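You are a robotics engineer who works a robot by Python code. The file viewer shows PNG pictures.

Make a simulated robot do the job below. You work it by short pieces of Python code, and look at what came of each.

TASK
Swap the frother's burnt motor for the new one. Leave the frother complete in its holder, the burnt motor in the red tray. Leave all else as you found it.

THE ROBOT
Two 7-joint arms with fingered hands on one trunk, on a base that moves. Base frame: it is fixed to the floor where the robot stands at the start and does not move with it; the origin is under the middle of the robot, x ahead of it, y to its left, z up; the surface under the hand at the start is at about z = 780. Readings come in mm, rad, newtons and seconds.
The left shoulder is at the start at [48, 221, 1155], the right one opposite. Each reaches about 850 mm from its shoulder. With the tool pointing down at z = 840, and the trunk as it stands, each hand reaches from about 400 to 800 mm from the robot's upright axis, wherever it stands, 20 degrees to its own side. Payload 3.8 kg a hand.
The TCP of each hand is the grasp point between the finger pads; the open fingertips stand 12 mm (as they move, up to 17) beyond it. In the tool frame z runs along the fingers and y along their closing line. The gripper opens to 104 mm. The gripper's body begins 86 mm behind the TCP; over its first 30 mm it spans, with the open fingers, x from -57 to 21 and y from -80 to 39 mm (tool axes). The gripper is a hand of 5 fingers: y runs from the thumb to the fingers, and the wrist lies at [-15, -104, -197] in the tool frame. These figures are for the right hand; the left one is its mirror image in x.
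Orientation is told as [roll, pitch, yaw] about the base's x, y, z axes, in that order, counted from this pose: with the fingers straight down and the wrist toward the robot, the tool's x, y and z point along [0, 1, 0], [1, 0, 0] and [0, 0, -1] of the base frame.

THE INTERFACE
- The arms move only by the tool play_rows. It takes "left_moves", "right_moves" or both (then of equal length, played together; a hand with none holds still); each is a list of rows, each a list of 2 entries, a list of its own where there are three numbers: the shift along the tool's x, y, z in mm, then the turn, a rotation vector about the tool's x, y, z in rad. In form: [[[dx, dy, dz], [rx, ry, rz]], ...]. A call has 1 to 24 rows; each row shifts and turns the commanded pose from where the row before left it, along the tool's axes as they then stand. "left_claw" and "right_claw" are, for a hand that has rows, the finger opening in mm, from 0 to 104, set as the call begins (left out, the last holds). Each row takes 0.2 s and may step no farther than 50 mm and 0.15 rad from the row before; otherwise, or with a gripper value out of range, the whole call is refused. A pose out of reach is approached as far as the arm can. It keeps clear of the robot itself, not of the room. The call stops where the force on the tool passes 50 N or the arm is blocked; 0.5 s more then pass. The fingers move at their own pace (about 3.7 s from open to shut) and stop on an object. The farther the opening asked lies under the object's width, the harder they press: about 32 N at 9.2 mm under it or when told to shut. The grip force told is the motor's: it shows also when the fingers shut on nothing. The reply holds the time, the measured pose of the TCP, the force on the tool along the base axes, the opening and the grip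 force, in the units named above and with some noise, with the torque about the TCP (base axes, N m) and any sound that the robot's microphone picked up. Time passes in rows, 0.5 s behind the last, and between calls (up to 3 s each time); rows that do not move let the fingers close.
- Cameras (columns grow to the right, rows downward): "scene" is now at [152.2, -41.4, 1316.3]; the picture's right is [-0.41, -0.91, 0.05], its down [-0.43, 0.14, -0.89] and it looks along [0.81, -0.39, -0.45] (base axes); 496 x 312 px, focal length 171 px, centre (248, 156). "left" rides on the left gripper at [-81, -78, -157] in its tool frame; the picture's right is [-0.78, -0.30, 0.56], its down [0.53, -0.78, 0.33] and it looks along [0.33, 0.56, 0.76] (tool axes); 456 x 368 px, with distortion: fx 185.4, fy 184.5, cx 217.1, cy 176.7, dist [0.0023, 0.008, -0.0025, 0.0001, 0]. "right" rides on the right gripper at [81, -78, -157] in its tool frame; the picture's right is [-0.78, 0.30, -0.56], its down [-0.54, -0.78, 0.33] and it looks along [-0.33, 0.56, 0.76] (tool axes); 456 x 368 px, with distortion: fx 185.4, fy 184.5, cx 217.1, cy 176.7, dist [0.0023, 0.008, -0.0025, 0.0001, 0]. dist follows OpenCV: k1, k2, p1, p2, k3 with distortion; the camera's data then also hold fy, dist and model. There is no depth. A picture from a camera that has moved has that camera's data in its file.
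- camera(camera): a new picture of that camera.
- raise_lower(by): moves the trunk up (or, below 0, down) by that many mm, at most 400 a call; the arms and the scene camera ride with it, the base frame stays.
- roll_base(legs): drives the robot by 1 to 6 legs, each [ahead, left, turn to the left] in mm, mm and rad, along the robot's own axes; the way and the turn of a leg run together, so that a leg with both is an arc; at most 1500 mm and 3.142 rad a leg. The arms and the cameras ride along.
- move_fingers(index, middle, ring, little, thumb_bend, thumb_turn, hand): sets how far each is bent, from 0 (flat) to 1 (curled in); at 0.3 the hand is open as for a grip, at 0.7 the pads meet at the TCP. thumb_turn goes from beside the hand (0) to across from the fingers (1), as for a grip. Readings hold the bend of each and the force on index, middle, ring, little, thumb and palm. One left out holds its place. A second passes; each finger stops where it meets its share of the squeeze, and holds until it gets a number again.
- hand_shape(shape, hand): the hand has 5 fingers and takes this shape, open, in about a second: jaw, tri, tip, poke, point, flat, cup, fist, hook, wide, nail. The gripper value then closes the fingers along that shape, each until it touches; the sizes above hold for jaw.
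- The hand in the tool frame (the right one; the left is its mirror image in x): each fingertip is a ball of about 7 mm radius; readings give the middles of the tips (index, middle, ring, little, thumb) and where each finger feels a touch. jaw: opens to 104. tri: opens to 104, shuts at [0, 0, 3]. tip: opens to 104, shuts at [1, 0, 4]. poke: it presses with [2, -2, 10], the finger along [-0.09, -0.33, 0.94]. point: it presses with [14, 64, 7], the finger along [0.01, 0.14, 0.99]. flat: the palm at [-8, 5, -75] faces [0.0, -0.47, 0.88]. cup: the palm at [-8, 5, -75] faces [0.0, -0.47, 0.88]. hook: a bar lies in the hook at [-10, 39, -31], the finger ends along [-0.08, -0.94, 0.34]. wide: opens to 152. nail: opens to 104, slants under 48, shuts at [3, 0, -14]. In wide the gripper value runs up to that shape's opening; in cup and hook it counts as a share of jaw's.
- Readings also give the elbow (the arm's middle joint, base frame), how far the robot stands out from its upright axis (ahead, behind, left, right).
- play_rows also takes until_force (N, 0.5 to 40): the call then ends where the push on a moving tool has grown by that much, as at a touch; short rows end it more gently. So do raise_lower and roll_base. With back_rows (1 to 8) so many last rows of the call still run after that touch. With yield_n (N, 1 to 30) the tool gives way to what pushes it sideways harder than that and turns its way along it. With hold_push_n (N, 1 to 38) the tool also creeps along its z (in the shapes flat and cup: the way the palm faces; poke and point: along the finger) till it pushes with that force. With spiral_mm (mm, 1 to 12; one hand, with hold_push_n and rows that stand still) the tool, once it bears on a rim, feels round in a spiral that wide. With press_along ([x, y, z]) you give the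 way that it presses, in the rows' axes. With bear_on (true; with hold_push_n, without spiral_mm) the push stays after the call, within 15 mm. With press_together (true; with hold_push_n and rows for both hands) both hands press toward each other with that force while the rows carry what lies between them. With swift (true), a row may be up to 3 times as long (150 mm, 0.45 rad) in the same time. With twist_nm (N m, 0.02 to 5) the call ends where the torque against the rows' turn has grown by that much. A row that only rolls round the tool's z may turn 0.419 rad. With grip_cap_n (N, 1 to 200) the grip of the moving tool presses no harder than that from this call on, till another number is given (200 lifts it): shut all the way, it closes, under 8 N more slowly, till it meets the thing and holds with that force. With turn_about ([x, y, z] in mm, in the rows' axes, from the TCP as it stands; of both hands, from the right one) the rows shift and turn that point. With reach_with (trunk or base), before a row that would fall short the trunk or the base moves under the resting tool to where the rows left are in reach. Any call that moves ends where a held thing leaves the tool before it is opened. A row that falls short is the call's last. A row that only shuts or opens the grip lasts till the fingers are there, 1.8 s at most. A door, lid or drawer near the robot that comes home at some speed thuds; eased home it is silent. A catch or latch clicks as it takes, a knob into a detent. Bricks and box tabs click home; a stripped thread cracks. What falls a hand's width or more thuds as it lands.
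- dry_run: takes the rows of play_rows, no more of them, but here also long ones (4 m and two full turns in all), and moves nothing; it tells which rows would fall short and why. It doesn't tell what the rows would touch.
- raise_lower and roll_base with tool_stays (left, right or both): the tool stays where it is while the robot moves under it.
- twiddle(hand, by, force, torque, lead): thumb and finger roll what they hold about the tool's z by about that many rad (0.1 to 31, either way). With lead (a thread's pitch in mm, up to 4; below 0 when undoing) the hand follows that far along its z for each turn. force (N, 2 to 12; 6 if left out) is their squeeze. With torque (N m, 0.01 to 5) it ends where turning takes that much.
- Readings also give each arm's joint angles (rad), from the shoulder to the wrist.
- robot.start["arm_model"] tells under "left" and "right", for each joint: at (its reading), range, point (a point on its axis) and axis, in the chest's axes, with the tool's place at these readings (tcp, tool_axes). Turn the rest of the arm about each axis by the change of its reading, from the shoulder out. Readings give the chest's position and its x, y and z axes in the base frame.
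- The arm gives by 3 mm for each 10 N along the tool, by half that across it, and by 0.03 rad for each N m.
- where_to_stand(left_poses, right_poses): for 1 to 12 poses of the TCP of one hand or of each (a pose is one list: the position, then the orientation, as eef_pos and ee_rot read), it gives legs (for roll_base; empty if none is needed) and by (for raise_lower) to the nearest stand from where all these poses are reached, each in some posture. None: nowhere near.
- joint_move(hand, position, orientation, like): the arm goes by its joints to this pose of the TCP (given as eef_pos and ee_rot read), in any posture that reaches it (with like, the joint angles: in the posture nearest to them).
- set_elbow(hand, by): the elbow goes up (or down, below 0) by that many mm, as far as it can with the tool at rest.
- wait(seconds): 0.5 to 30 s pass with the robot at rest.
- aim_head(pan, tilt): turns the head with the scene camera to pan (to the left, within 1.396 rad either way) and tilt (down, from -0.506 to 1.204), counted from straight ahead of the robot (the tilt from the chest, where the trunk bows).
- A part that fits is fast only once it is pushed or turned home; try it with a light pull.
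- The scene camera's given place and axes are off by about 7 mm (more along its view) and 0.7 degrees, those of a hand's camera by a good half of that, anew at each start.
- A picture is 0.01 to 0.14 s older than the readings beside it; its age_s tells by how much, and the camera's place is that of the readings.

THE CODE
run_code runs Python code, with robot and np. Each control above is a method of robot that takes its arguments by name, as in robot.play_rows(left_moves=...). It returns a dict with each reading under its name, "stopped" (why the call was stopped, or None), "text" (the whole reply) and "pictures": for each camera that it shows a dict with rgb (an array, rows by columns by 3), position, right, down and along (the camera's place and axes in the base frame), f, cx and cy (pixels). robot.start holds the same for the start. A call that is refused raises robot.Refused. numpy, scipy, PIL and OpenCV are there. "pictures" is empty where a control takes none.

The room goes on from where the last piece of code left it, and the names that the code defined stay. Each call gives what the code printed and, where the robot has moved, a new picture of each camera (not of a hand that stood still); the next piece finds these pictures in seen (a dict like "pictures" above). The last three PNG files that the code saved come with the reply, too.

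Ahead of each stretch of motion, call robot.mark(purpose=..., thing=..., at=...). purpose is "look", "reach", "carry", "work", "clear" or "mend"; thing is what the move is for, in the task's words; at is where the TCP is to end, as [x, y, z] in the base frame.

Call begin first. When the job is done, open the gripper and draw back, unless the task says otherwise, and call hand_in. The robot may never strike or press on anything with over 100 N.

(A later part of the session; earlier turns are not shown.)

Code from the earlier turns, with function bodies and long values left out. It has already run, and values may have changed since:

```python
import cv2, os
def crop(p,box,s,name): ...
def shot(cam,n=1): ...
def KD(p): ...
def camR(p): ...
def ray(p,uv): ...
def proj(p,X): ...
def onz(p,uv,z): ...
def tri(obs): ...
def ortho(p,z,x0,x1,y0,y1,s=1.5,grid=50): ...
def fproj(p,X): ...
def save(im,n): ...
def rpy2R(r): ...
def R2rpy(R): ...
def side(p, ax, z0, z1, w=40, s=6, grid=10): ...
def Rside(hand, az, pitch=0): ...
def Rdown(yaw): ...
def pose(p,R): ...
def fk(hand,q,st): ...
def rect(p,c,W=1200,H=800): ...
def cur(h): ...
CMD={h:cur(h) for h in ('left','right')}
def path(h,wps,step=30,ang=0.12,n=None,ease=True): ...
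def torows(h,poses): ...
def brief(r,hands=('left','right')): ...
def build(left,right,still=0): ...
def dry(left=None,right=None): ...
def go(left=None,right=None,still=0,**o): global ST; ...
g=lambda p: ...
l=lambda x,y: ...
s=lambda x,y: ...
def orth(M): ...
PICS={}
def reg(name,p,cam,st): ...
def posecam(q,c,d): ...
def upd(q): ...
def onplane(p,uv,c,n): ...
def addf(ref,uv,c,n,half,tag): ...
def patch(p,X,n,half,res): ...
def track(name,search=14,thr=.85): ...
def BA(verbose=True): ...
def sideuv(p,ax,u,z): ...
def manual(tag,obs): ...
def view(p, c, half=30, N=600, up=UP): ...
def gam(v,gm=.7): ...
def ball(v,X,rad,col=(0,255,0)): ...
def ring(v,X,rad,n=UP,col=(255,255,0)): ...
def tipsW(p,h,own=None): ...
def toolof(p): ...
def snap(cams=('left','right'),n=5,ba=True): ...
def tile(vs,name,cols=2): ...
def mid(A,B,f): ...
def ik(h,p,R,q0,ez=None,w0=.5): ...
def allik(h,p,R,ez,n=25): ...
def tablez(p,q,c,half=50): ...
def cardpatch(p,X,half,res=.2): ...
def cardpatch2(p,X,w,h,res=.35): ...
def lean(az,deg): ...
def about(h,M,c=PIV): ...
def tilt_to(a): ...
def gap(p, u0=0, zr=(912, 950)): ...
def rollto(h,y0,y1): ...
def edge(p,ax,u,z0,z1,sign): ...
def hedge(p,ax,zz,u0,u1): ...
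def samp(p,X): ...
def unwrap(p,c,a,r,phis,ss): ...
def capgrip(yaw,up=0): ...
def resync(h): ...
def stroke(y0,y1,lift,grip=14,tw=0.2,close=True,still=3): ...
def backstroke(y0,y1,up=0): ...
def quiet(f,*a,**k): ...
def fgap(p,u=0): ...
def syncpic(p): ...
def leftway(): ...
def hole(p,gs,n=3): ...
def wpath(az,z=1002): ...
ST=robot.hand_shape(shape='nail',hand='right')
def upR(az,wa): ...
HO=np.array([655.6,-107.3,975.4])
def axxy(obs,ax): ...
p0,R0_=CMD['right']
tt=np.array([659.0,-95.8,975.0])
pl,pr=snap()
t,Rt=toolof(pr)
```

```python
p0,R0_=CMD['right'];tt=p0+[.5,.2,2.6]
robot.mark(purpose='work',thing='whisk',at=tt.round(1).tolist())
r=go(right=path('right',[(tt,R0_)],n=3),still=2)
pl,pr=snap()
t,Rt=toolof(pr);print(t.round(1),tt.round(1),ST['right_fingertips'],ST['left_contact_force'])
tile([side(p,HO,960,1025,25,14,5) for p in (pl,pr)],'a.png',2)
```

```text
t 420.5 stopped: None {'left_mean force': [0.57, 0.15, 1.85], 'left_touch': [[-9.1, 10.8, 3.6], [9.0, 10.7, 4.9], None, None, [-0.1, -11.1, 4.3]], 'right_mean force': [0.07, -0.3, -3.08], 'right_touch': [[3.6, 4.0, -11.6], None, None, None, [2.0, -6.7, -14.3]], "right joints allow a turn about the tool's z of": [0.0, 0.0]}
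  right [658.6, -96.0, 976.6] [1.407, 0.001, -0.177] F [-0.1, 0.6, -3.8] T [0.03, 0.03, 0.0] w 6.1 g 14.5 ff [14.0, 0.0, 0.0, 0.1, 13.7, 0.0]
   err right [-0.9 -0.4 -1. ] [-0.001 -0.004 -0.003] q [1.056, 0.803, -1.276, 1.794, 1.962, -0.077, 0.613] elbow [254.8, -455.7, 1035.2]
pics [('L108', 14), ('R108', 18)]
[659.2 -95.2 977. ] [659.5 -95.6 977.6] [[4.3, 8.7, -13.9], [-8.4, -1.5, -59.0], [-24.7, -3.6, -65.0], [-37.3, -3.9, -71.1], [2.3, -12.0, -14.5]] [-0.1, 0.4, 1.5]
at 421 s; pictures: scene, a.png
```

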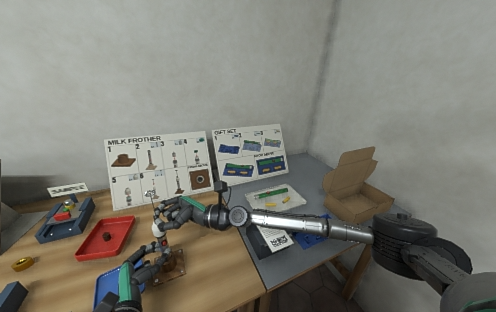

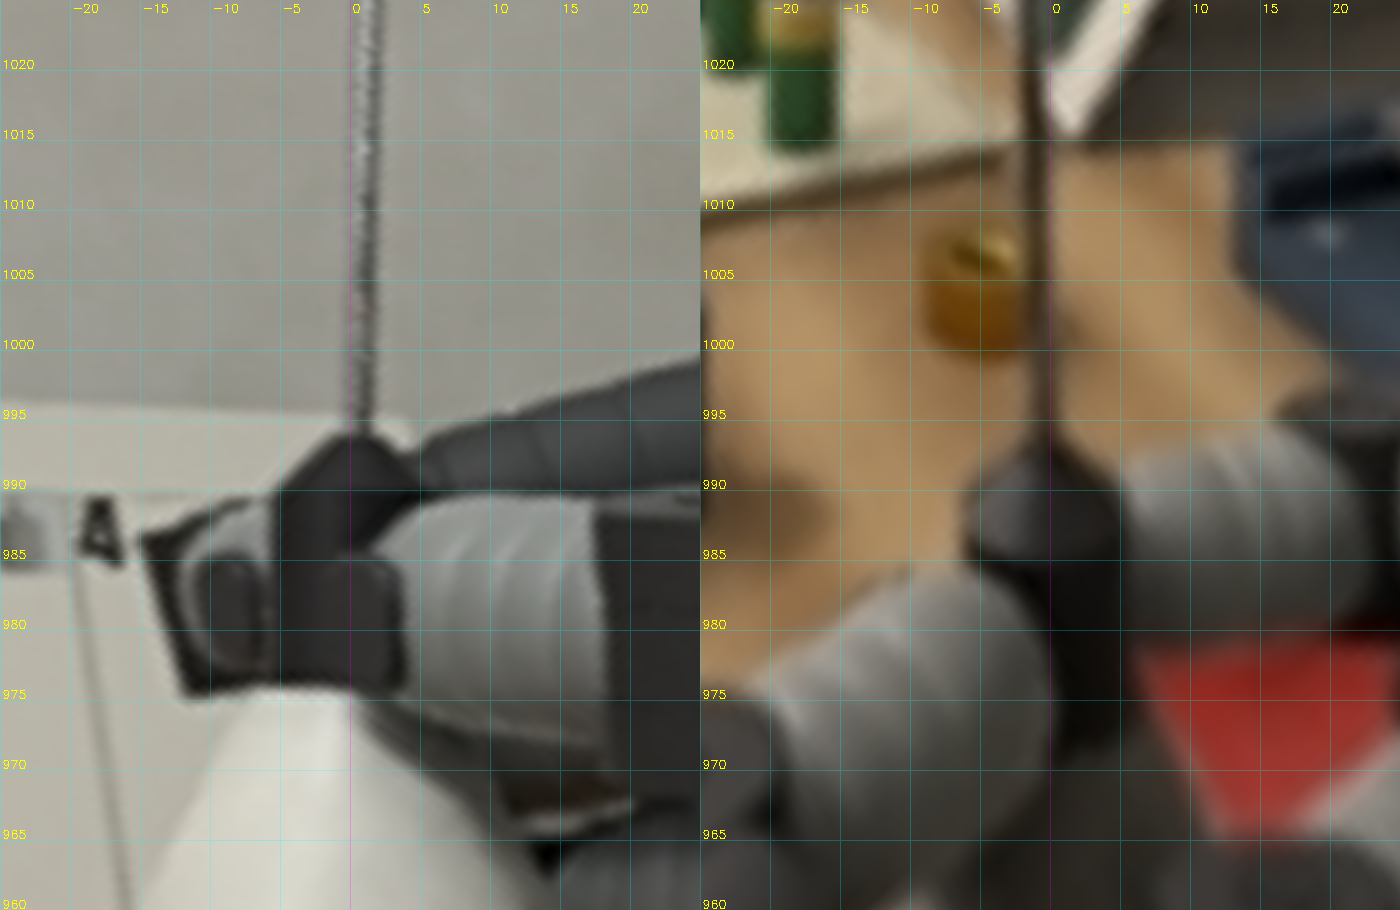

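```python
ps=PICS['S102']
for uv in [(330,218),(352,228),(372,215),(326,180),(345,150)]:
    o,d=ray(ps,uv);print(uv,(o+d*(780-o[2])/d[2]).round(0))
p0,R0_=CMD['right'];b=-R0_[:,2]
ppr=[(p0+b*s_+[0,0,dz],R0_) for s_,dz in ((0,-1.2),(0,-1.2),(1,-1),(4,0),(10,1),(20,2),(36,3),(56,4),(78,5),(100,6),(118,7),(130,8),(135,8))]
dry(right=ppr);print(ppr[-1][0],ppr[-1][0]+R0_@[-15,-104,-197])
p1,R1=CMD['left'];b1=-R1[:,2]
ppl=[(p1+b1*s_+[0,0,dz],R1) for s_,dz in ((0,0),(0,0),(0,0),(0,0),(3,0),(10,1),(22,3),(40,8),(60,18),(80,32),(98,48),(112,62),(120,70),(123,73))]
dry(left=ppl);print(ppl[-1][0])
```

```text
(330, 218) [ 453. -699.  780.]
(352, 228) [ 373. -720.  780.]
(372, 215) [ 349. -867.  780.]
(326, 180) [ 613. -958.  780.]
(345, 150) [  746. -1502.   780.]
every row is in reach
right fingertips at the last pose, as now bent (base frame): [[643.0, -241.0, 1014.0], [624.0, -285.0, 1010.0], [620.0, -293.0, 994.0], [618.0, -301.0, 983.0], [622.0, -239.0, 1012.0]]
[ 636.49031549 -226.80323266 1007.53777926] [ 499.99767844 -402.603158   1025.26195145]
every row is in reach
left fingertips at the last pose, as now bent (base frame): [[619.0, 10.0, 971.0], [618.0, 12.0, 953.0], [571.0, 68.0, 950.0], [566.0, 75.0, 939.0], [591.0, -1.0, 963.0]]
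[604.64090826   7.28712741 963.22787766]
at 421 s; pictures: scene
```

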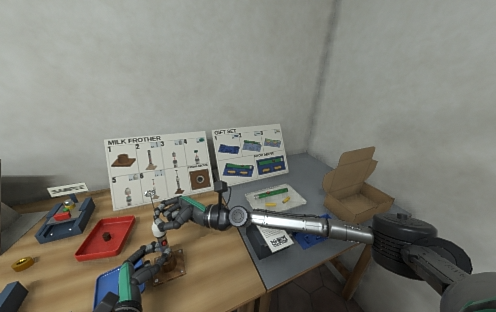

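```python
ppr=[(p0+b*s_+[0,0,dz],R0_) for s_,dz in ((0,-1.2),(0,-1.5),(0.5,-1.5),(1.5,-1),(4,0),(10,1),(20,2),(38,3),(62,4),(90,5),(118,6),(140,7),(154,8),(160,8))]
robot.mark(purpose='clear',thing='whisk',at=ppr[-1][0].round(1).tolist())
r=go(right=ppr,right_claw=36)
pl,pr=snap()
tile([side(p,HO,860,1090,45,4.5,10) for p in (pl,pr,PICS['L7'])],'a.png',3)
```

```text
t 423.8 stopped: None {'left_touch': [[-9.1, 10.9, 4.4], [8.9, 11.0, 5.9], None, None, [-0.3, -10.9, 4.4]], "right joints allow a turn about the tool's z of": [2.618, -1.92]}
  right [632.4, -250.9, 1012.5] [1.405, -0.001, -0.177] F [-0.6, 0.2, -1.2] T [0.0, -0.01, 0.01] w 35.8 g 0.2 ff [0.1, 0.0, 0.0, 0.0, 0.1, 0.0]
   err right [0.2 0.2 0.9] [-0.004 -0.005 -0.003] q [0.695, 1.011, -0.691, 1.758, 2.33, -0.518, 0.225] elbow [169.6, -481.9, 1031.6]
pics [('L109', 15), ('R109', 21)]
at 424 s; pictures: scene, right, a.png
```

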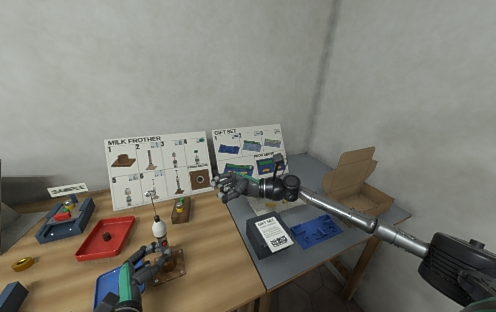

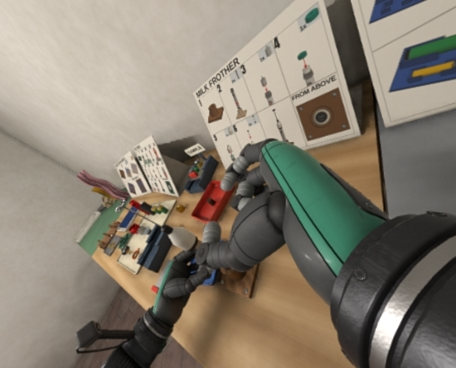

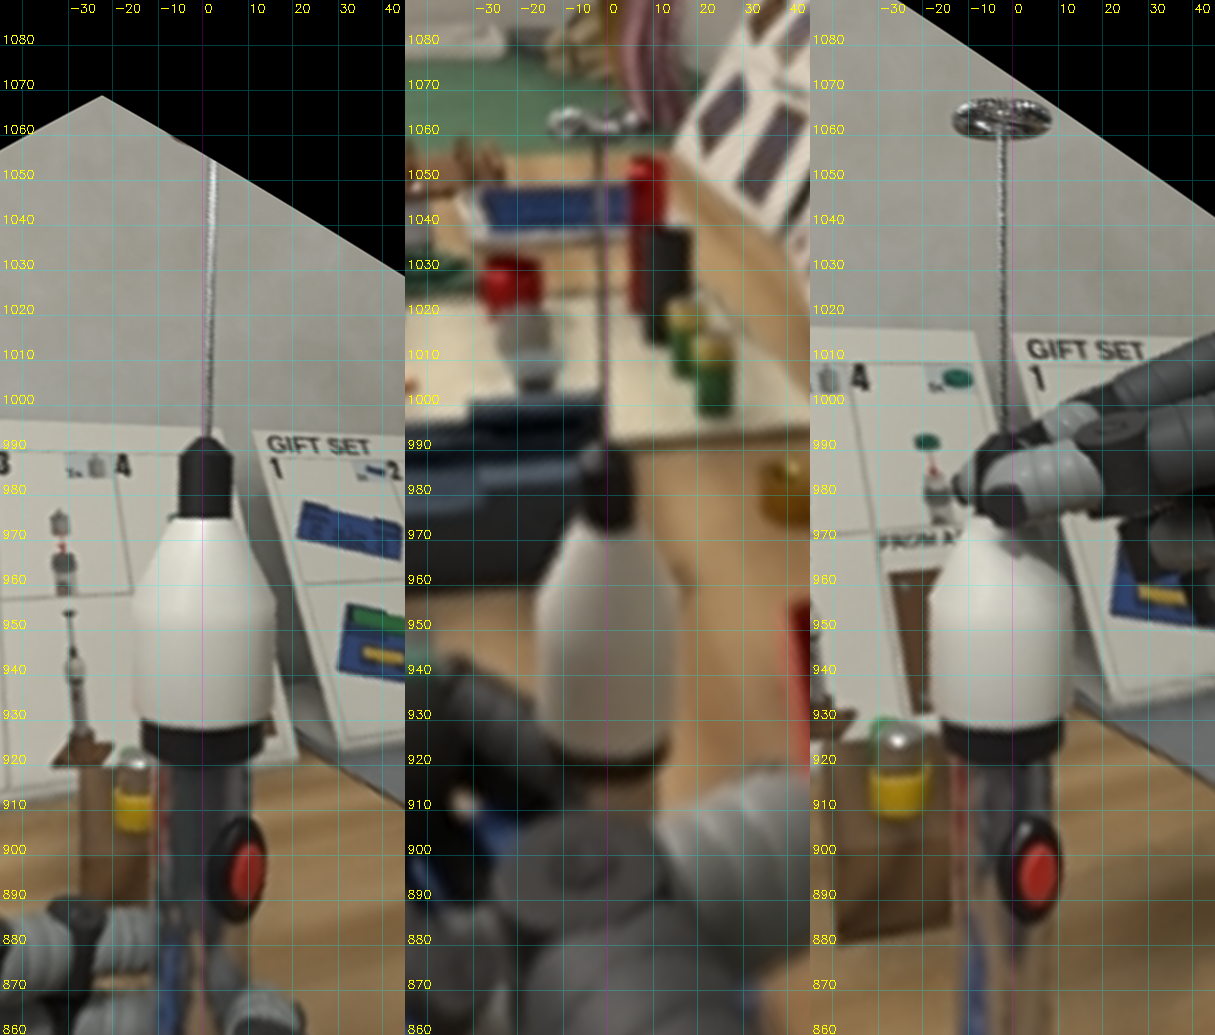

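```python
ppl=[(p1+b1*s_+[0,0,dz],R1) for s_,dz in ((0,0),(0,0),(0,0),(0,0),(3,0),(10,1),(22,3),(40,8),(62,18),(86,32),(110,48),(130,62),(144,72),(150,76))]
dry(left=ppl)
robot.mark(purpose='clear',thing='frother',at=ppl[-1][0].round(1).tolist())
r=go(left=ppl,left_claw=56)
pl,pr,ps=snap(('left','right','scene'))
print([k for k in PICS][:8])
s0=robot.start['pictures']['scene']
save(np.vstack([cv2.resize(s0['rgb'],None,fx=2.6,fy=2.6,interpolation=cv2.INTER_CUBIC),cv2.resize(ps['rgb'],None,fx=2.6,fy=2.6,interpolation=cv2.INTER_CUBIC)]),'b.png')
tile([side(p,HO,770,1090,55,3.5,10) for p in (pl,pr,ps,PICS['L7'])],'a.png',4)
save(cv2.resize(pl['rgb'],None,fx=2.6,fy=2.6,interpolation=cv2.INTER_CUBIC),'c.png')
```

```text
every row is in reach
left fingertips at the last pose, as now bent (base frame): [[608.0, 34.0, 979.0], [607.0, 36.0, 961.0], [560.0, 92.0, 957.0], [555.0, 99.0, 947.0], [579.0, 23.0, 970.0]]
t 428.4 stopped: None {"left joints allow a turn about the tool's z of": [4.887, 0.0]}
  left [594.4, 32.3, 968.4] [-1.395, 0.005, 0.439] F [0.1, 0.3, 0.8] T [0.01, 0.03, 0.0] w 55.3 g 0.1 ff [0.0, 0.0, 0.1, 0.0, 0.0, 0.0]
   err left [ 1.   0.9 -2.6] [-0.001 -0.     0.001] q [-0.424, 0.791, -0.117, 2.513, -0.45, -0.538, 2.498] elbow [210.7, 422.7, 969.8]
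pics [('L110', 21), ('R110', 23), ('S110', 22)]
['L0', 'R0', 'S0', 'L1', 'R1', 'S1', 'L2', 'R2']
at 428 s; pictures: scene, left, b.png, a.png, c.png
```

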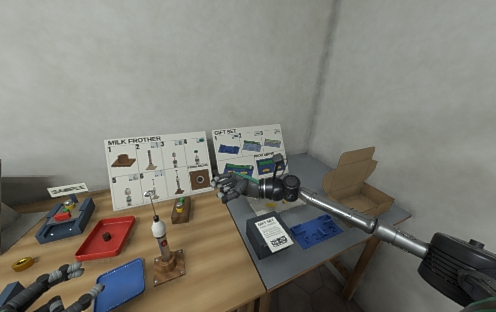

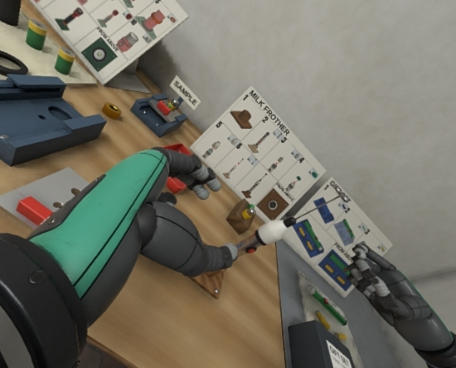

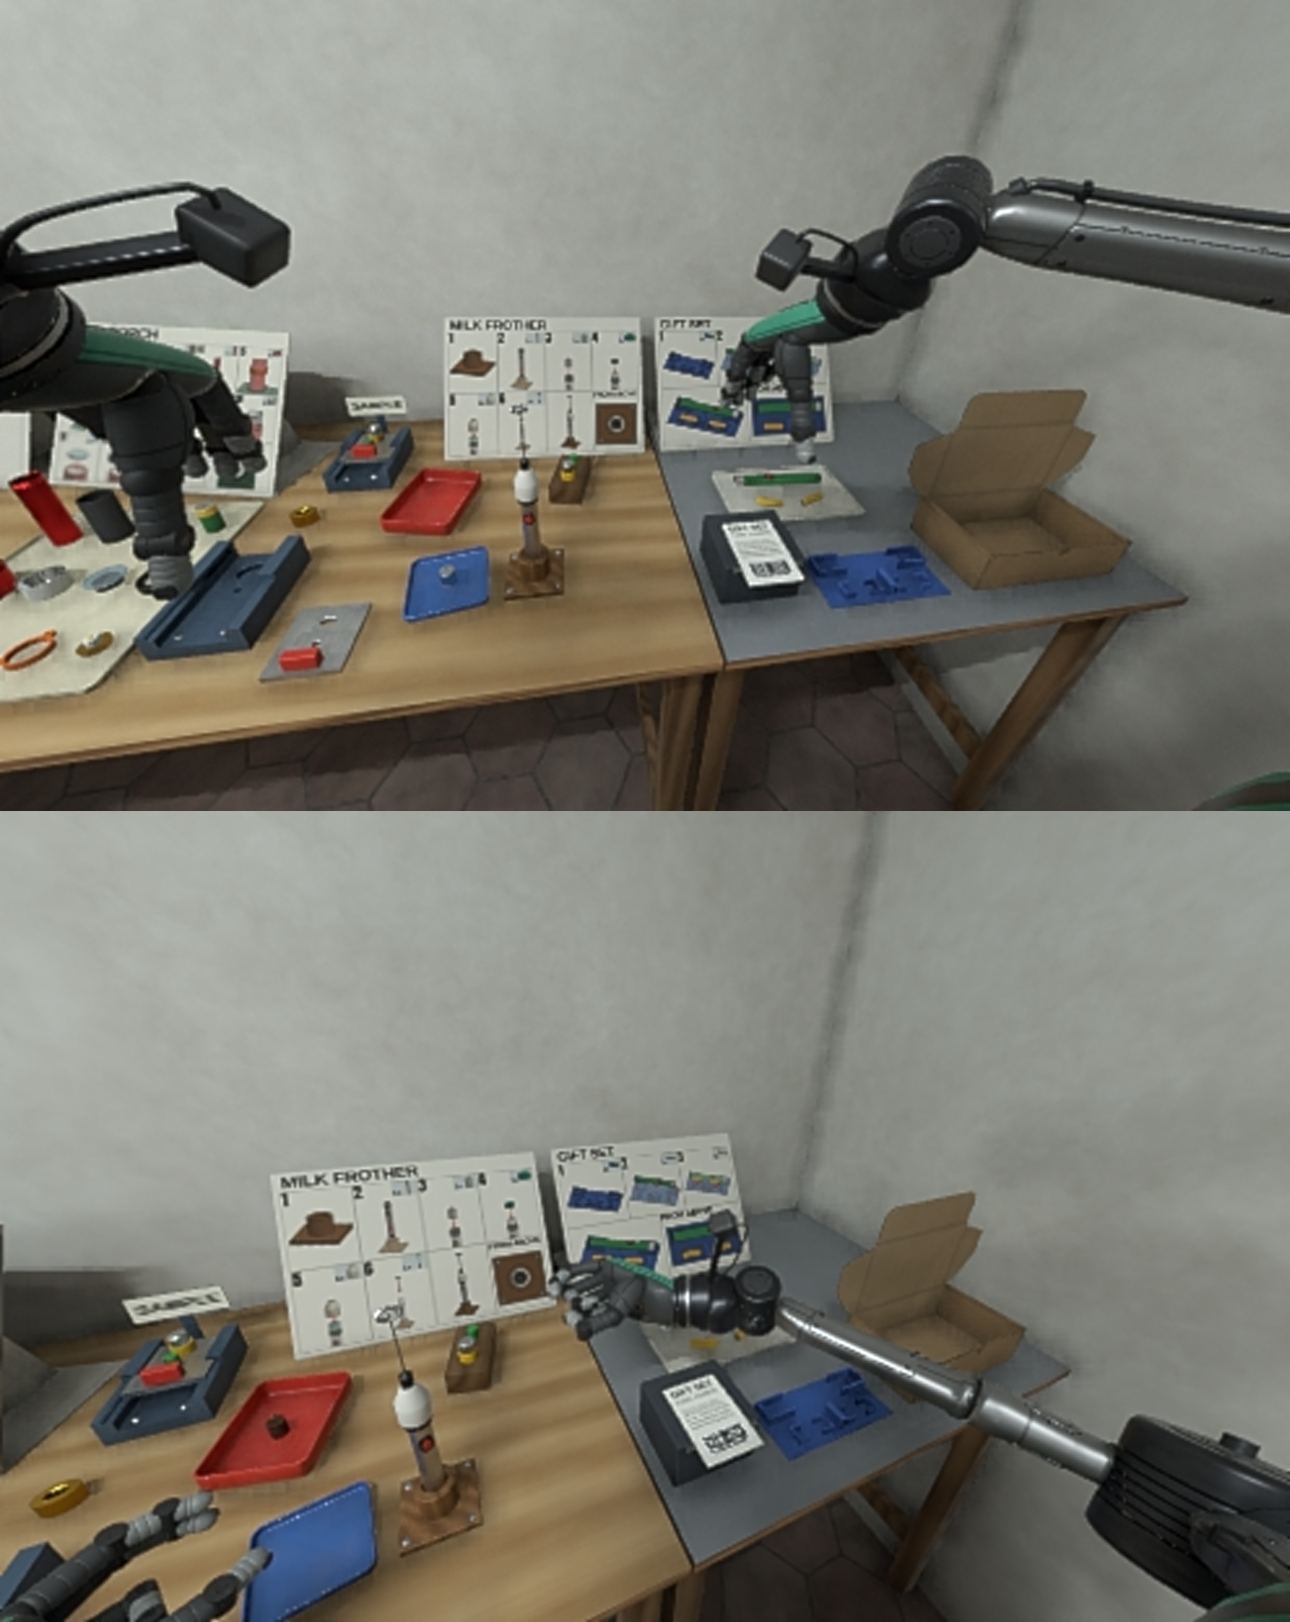

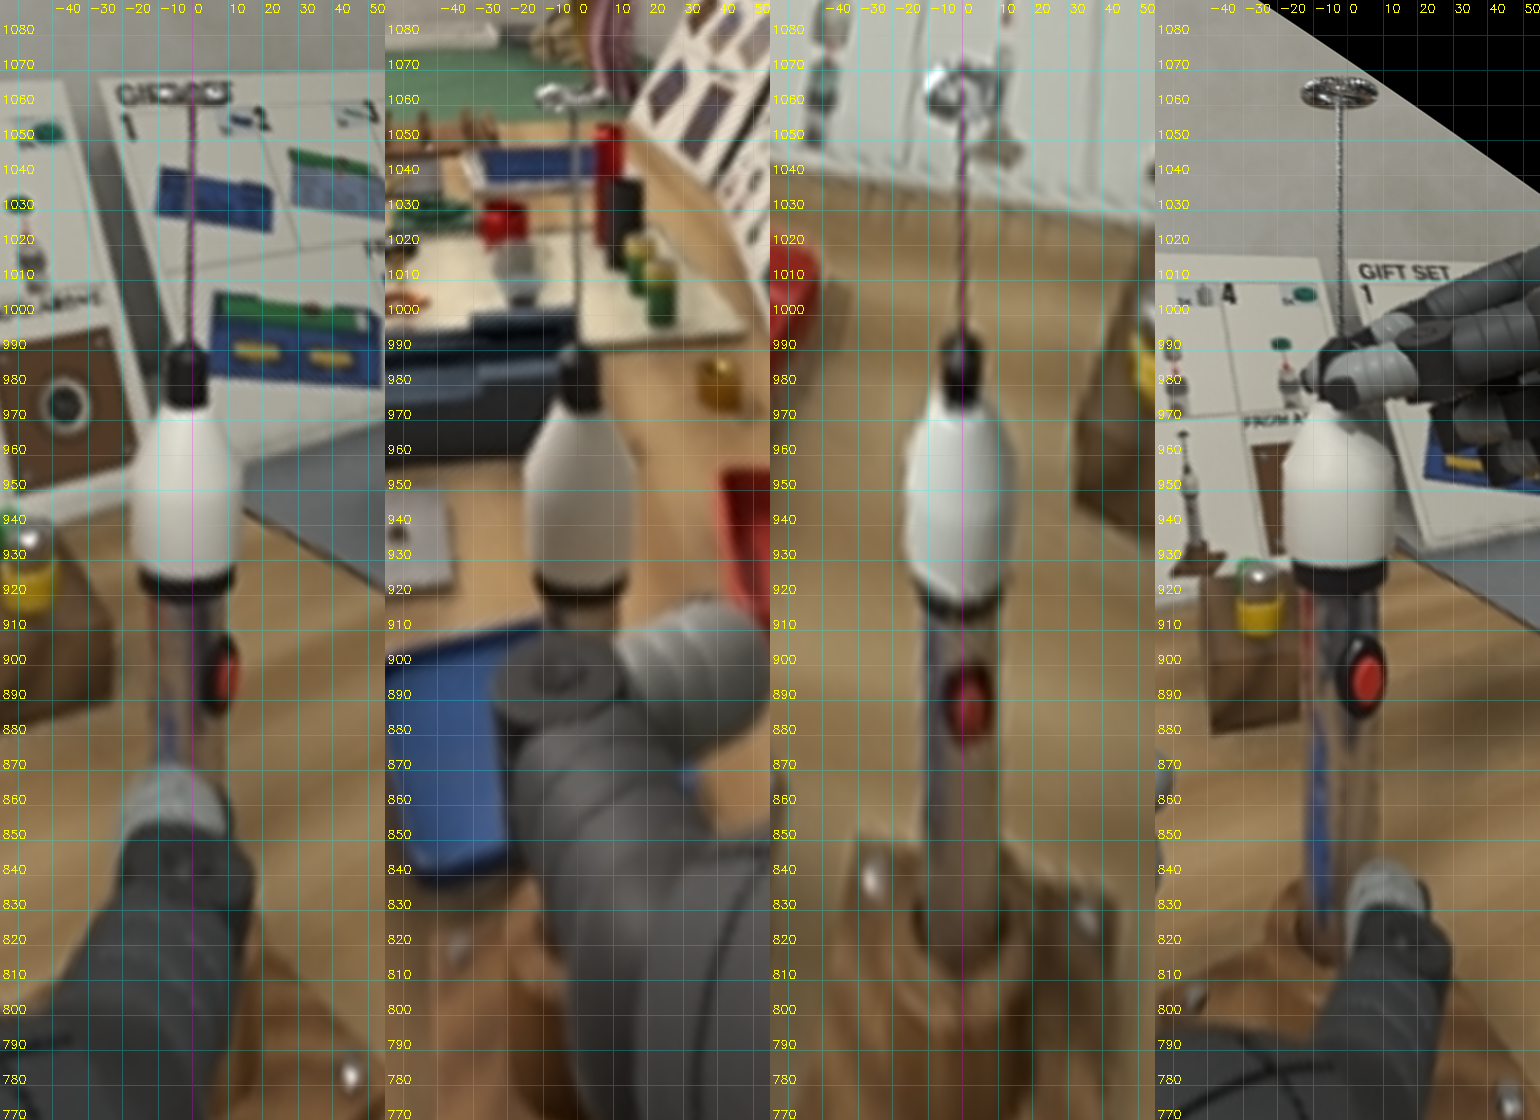

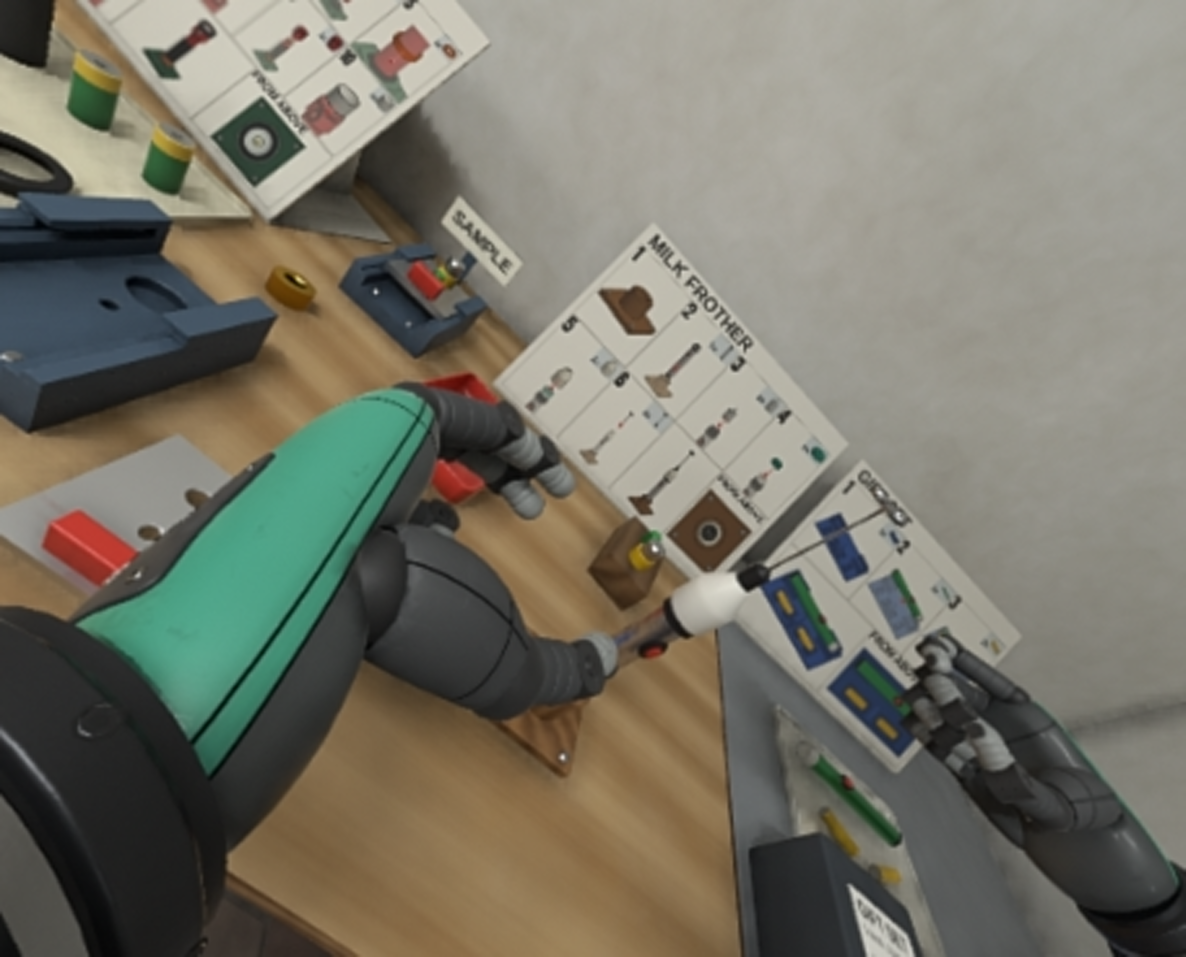

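```python
tile([ortho(p,782,330,1100,-850,400,1.1,100) for p in (PICS['S0'],ps)],'a.png',1)
print(ST['left_finger forces'],ST['right_finger forces'],ST['left_width'],ST['right_width'])
```

```text
[0.0, 0.0, 0.1, 0.0, 0.0, 0.0] [0.0, 0.0, 0.0, 0.1, 0.0, 0.0] 55.3 35.8
at 428 s; pictures: a.png
```

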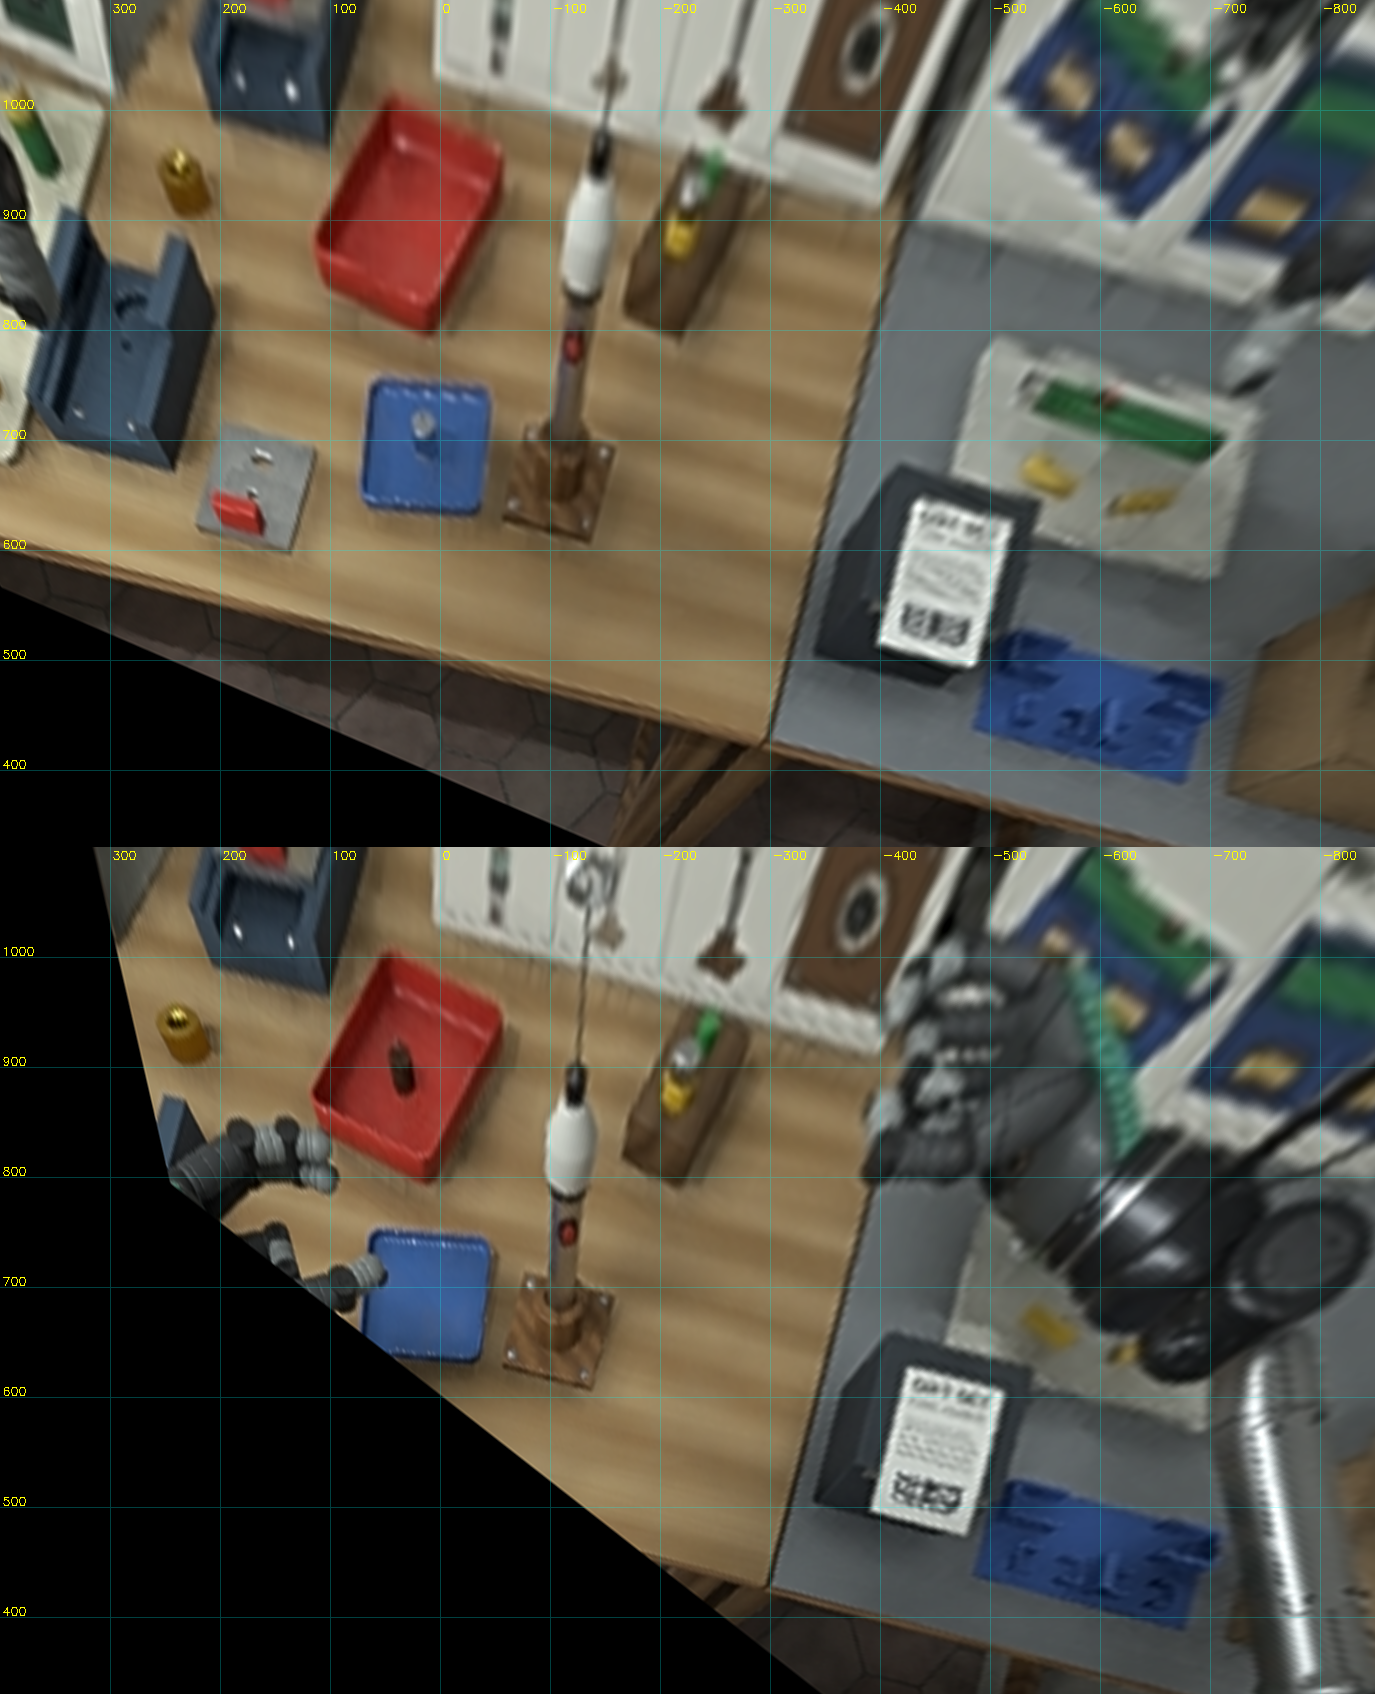

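Request:
hand_in()

```text
Handed in.
```

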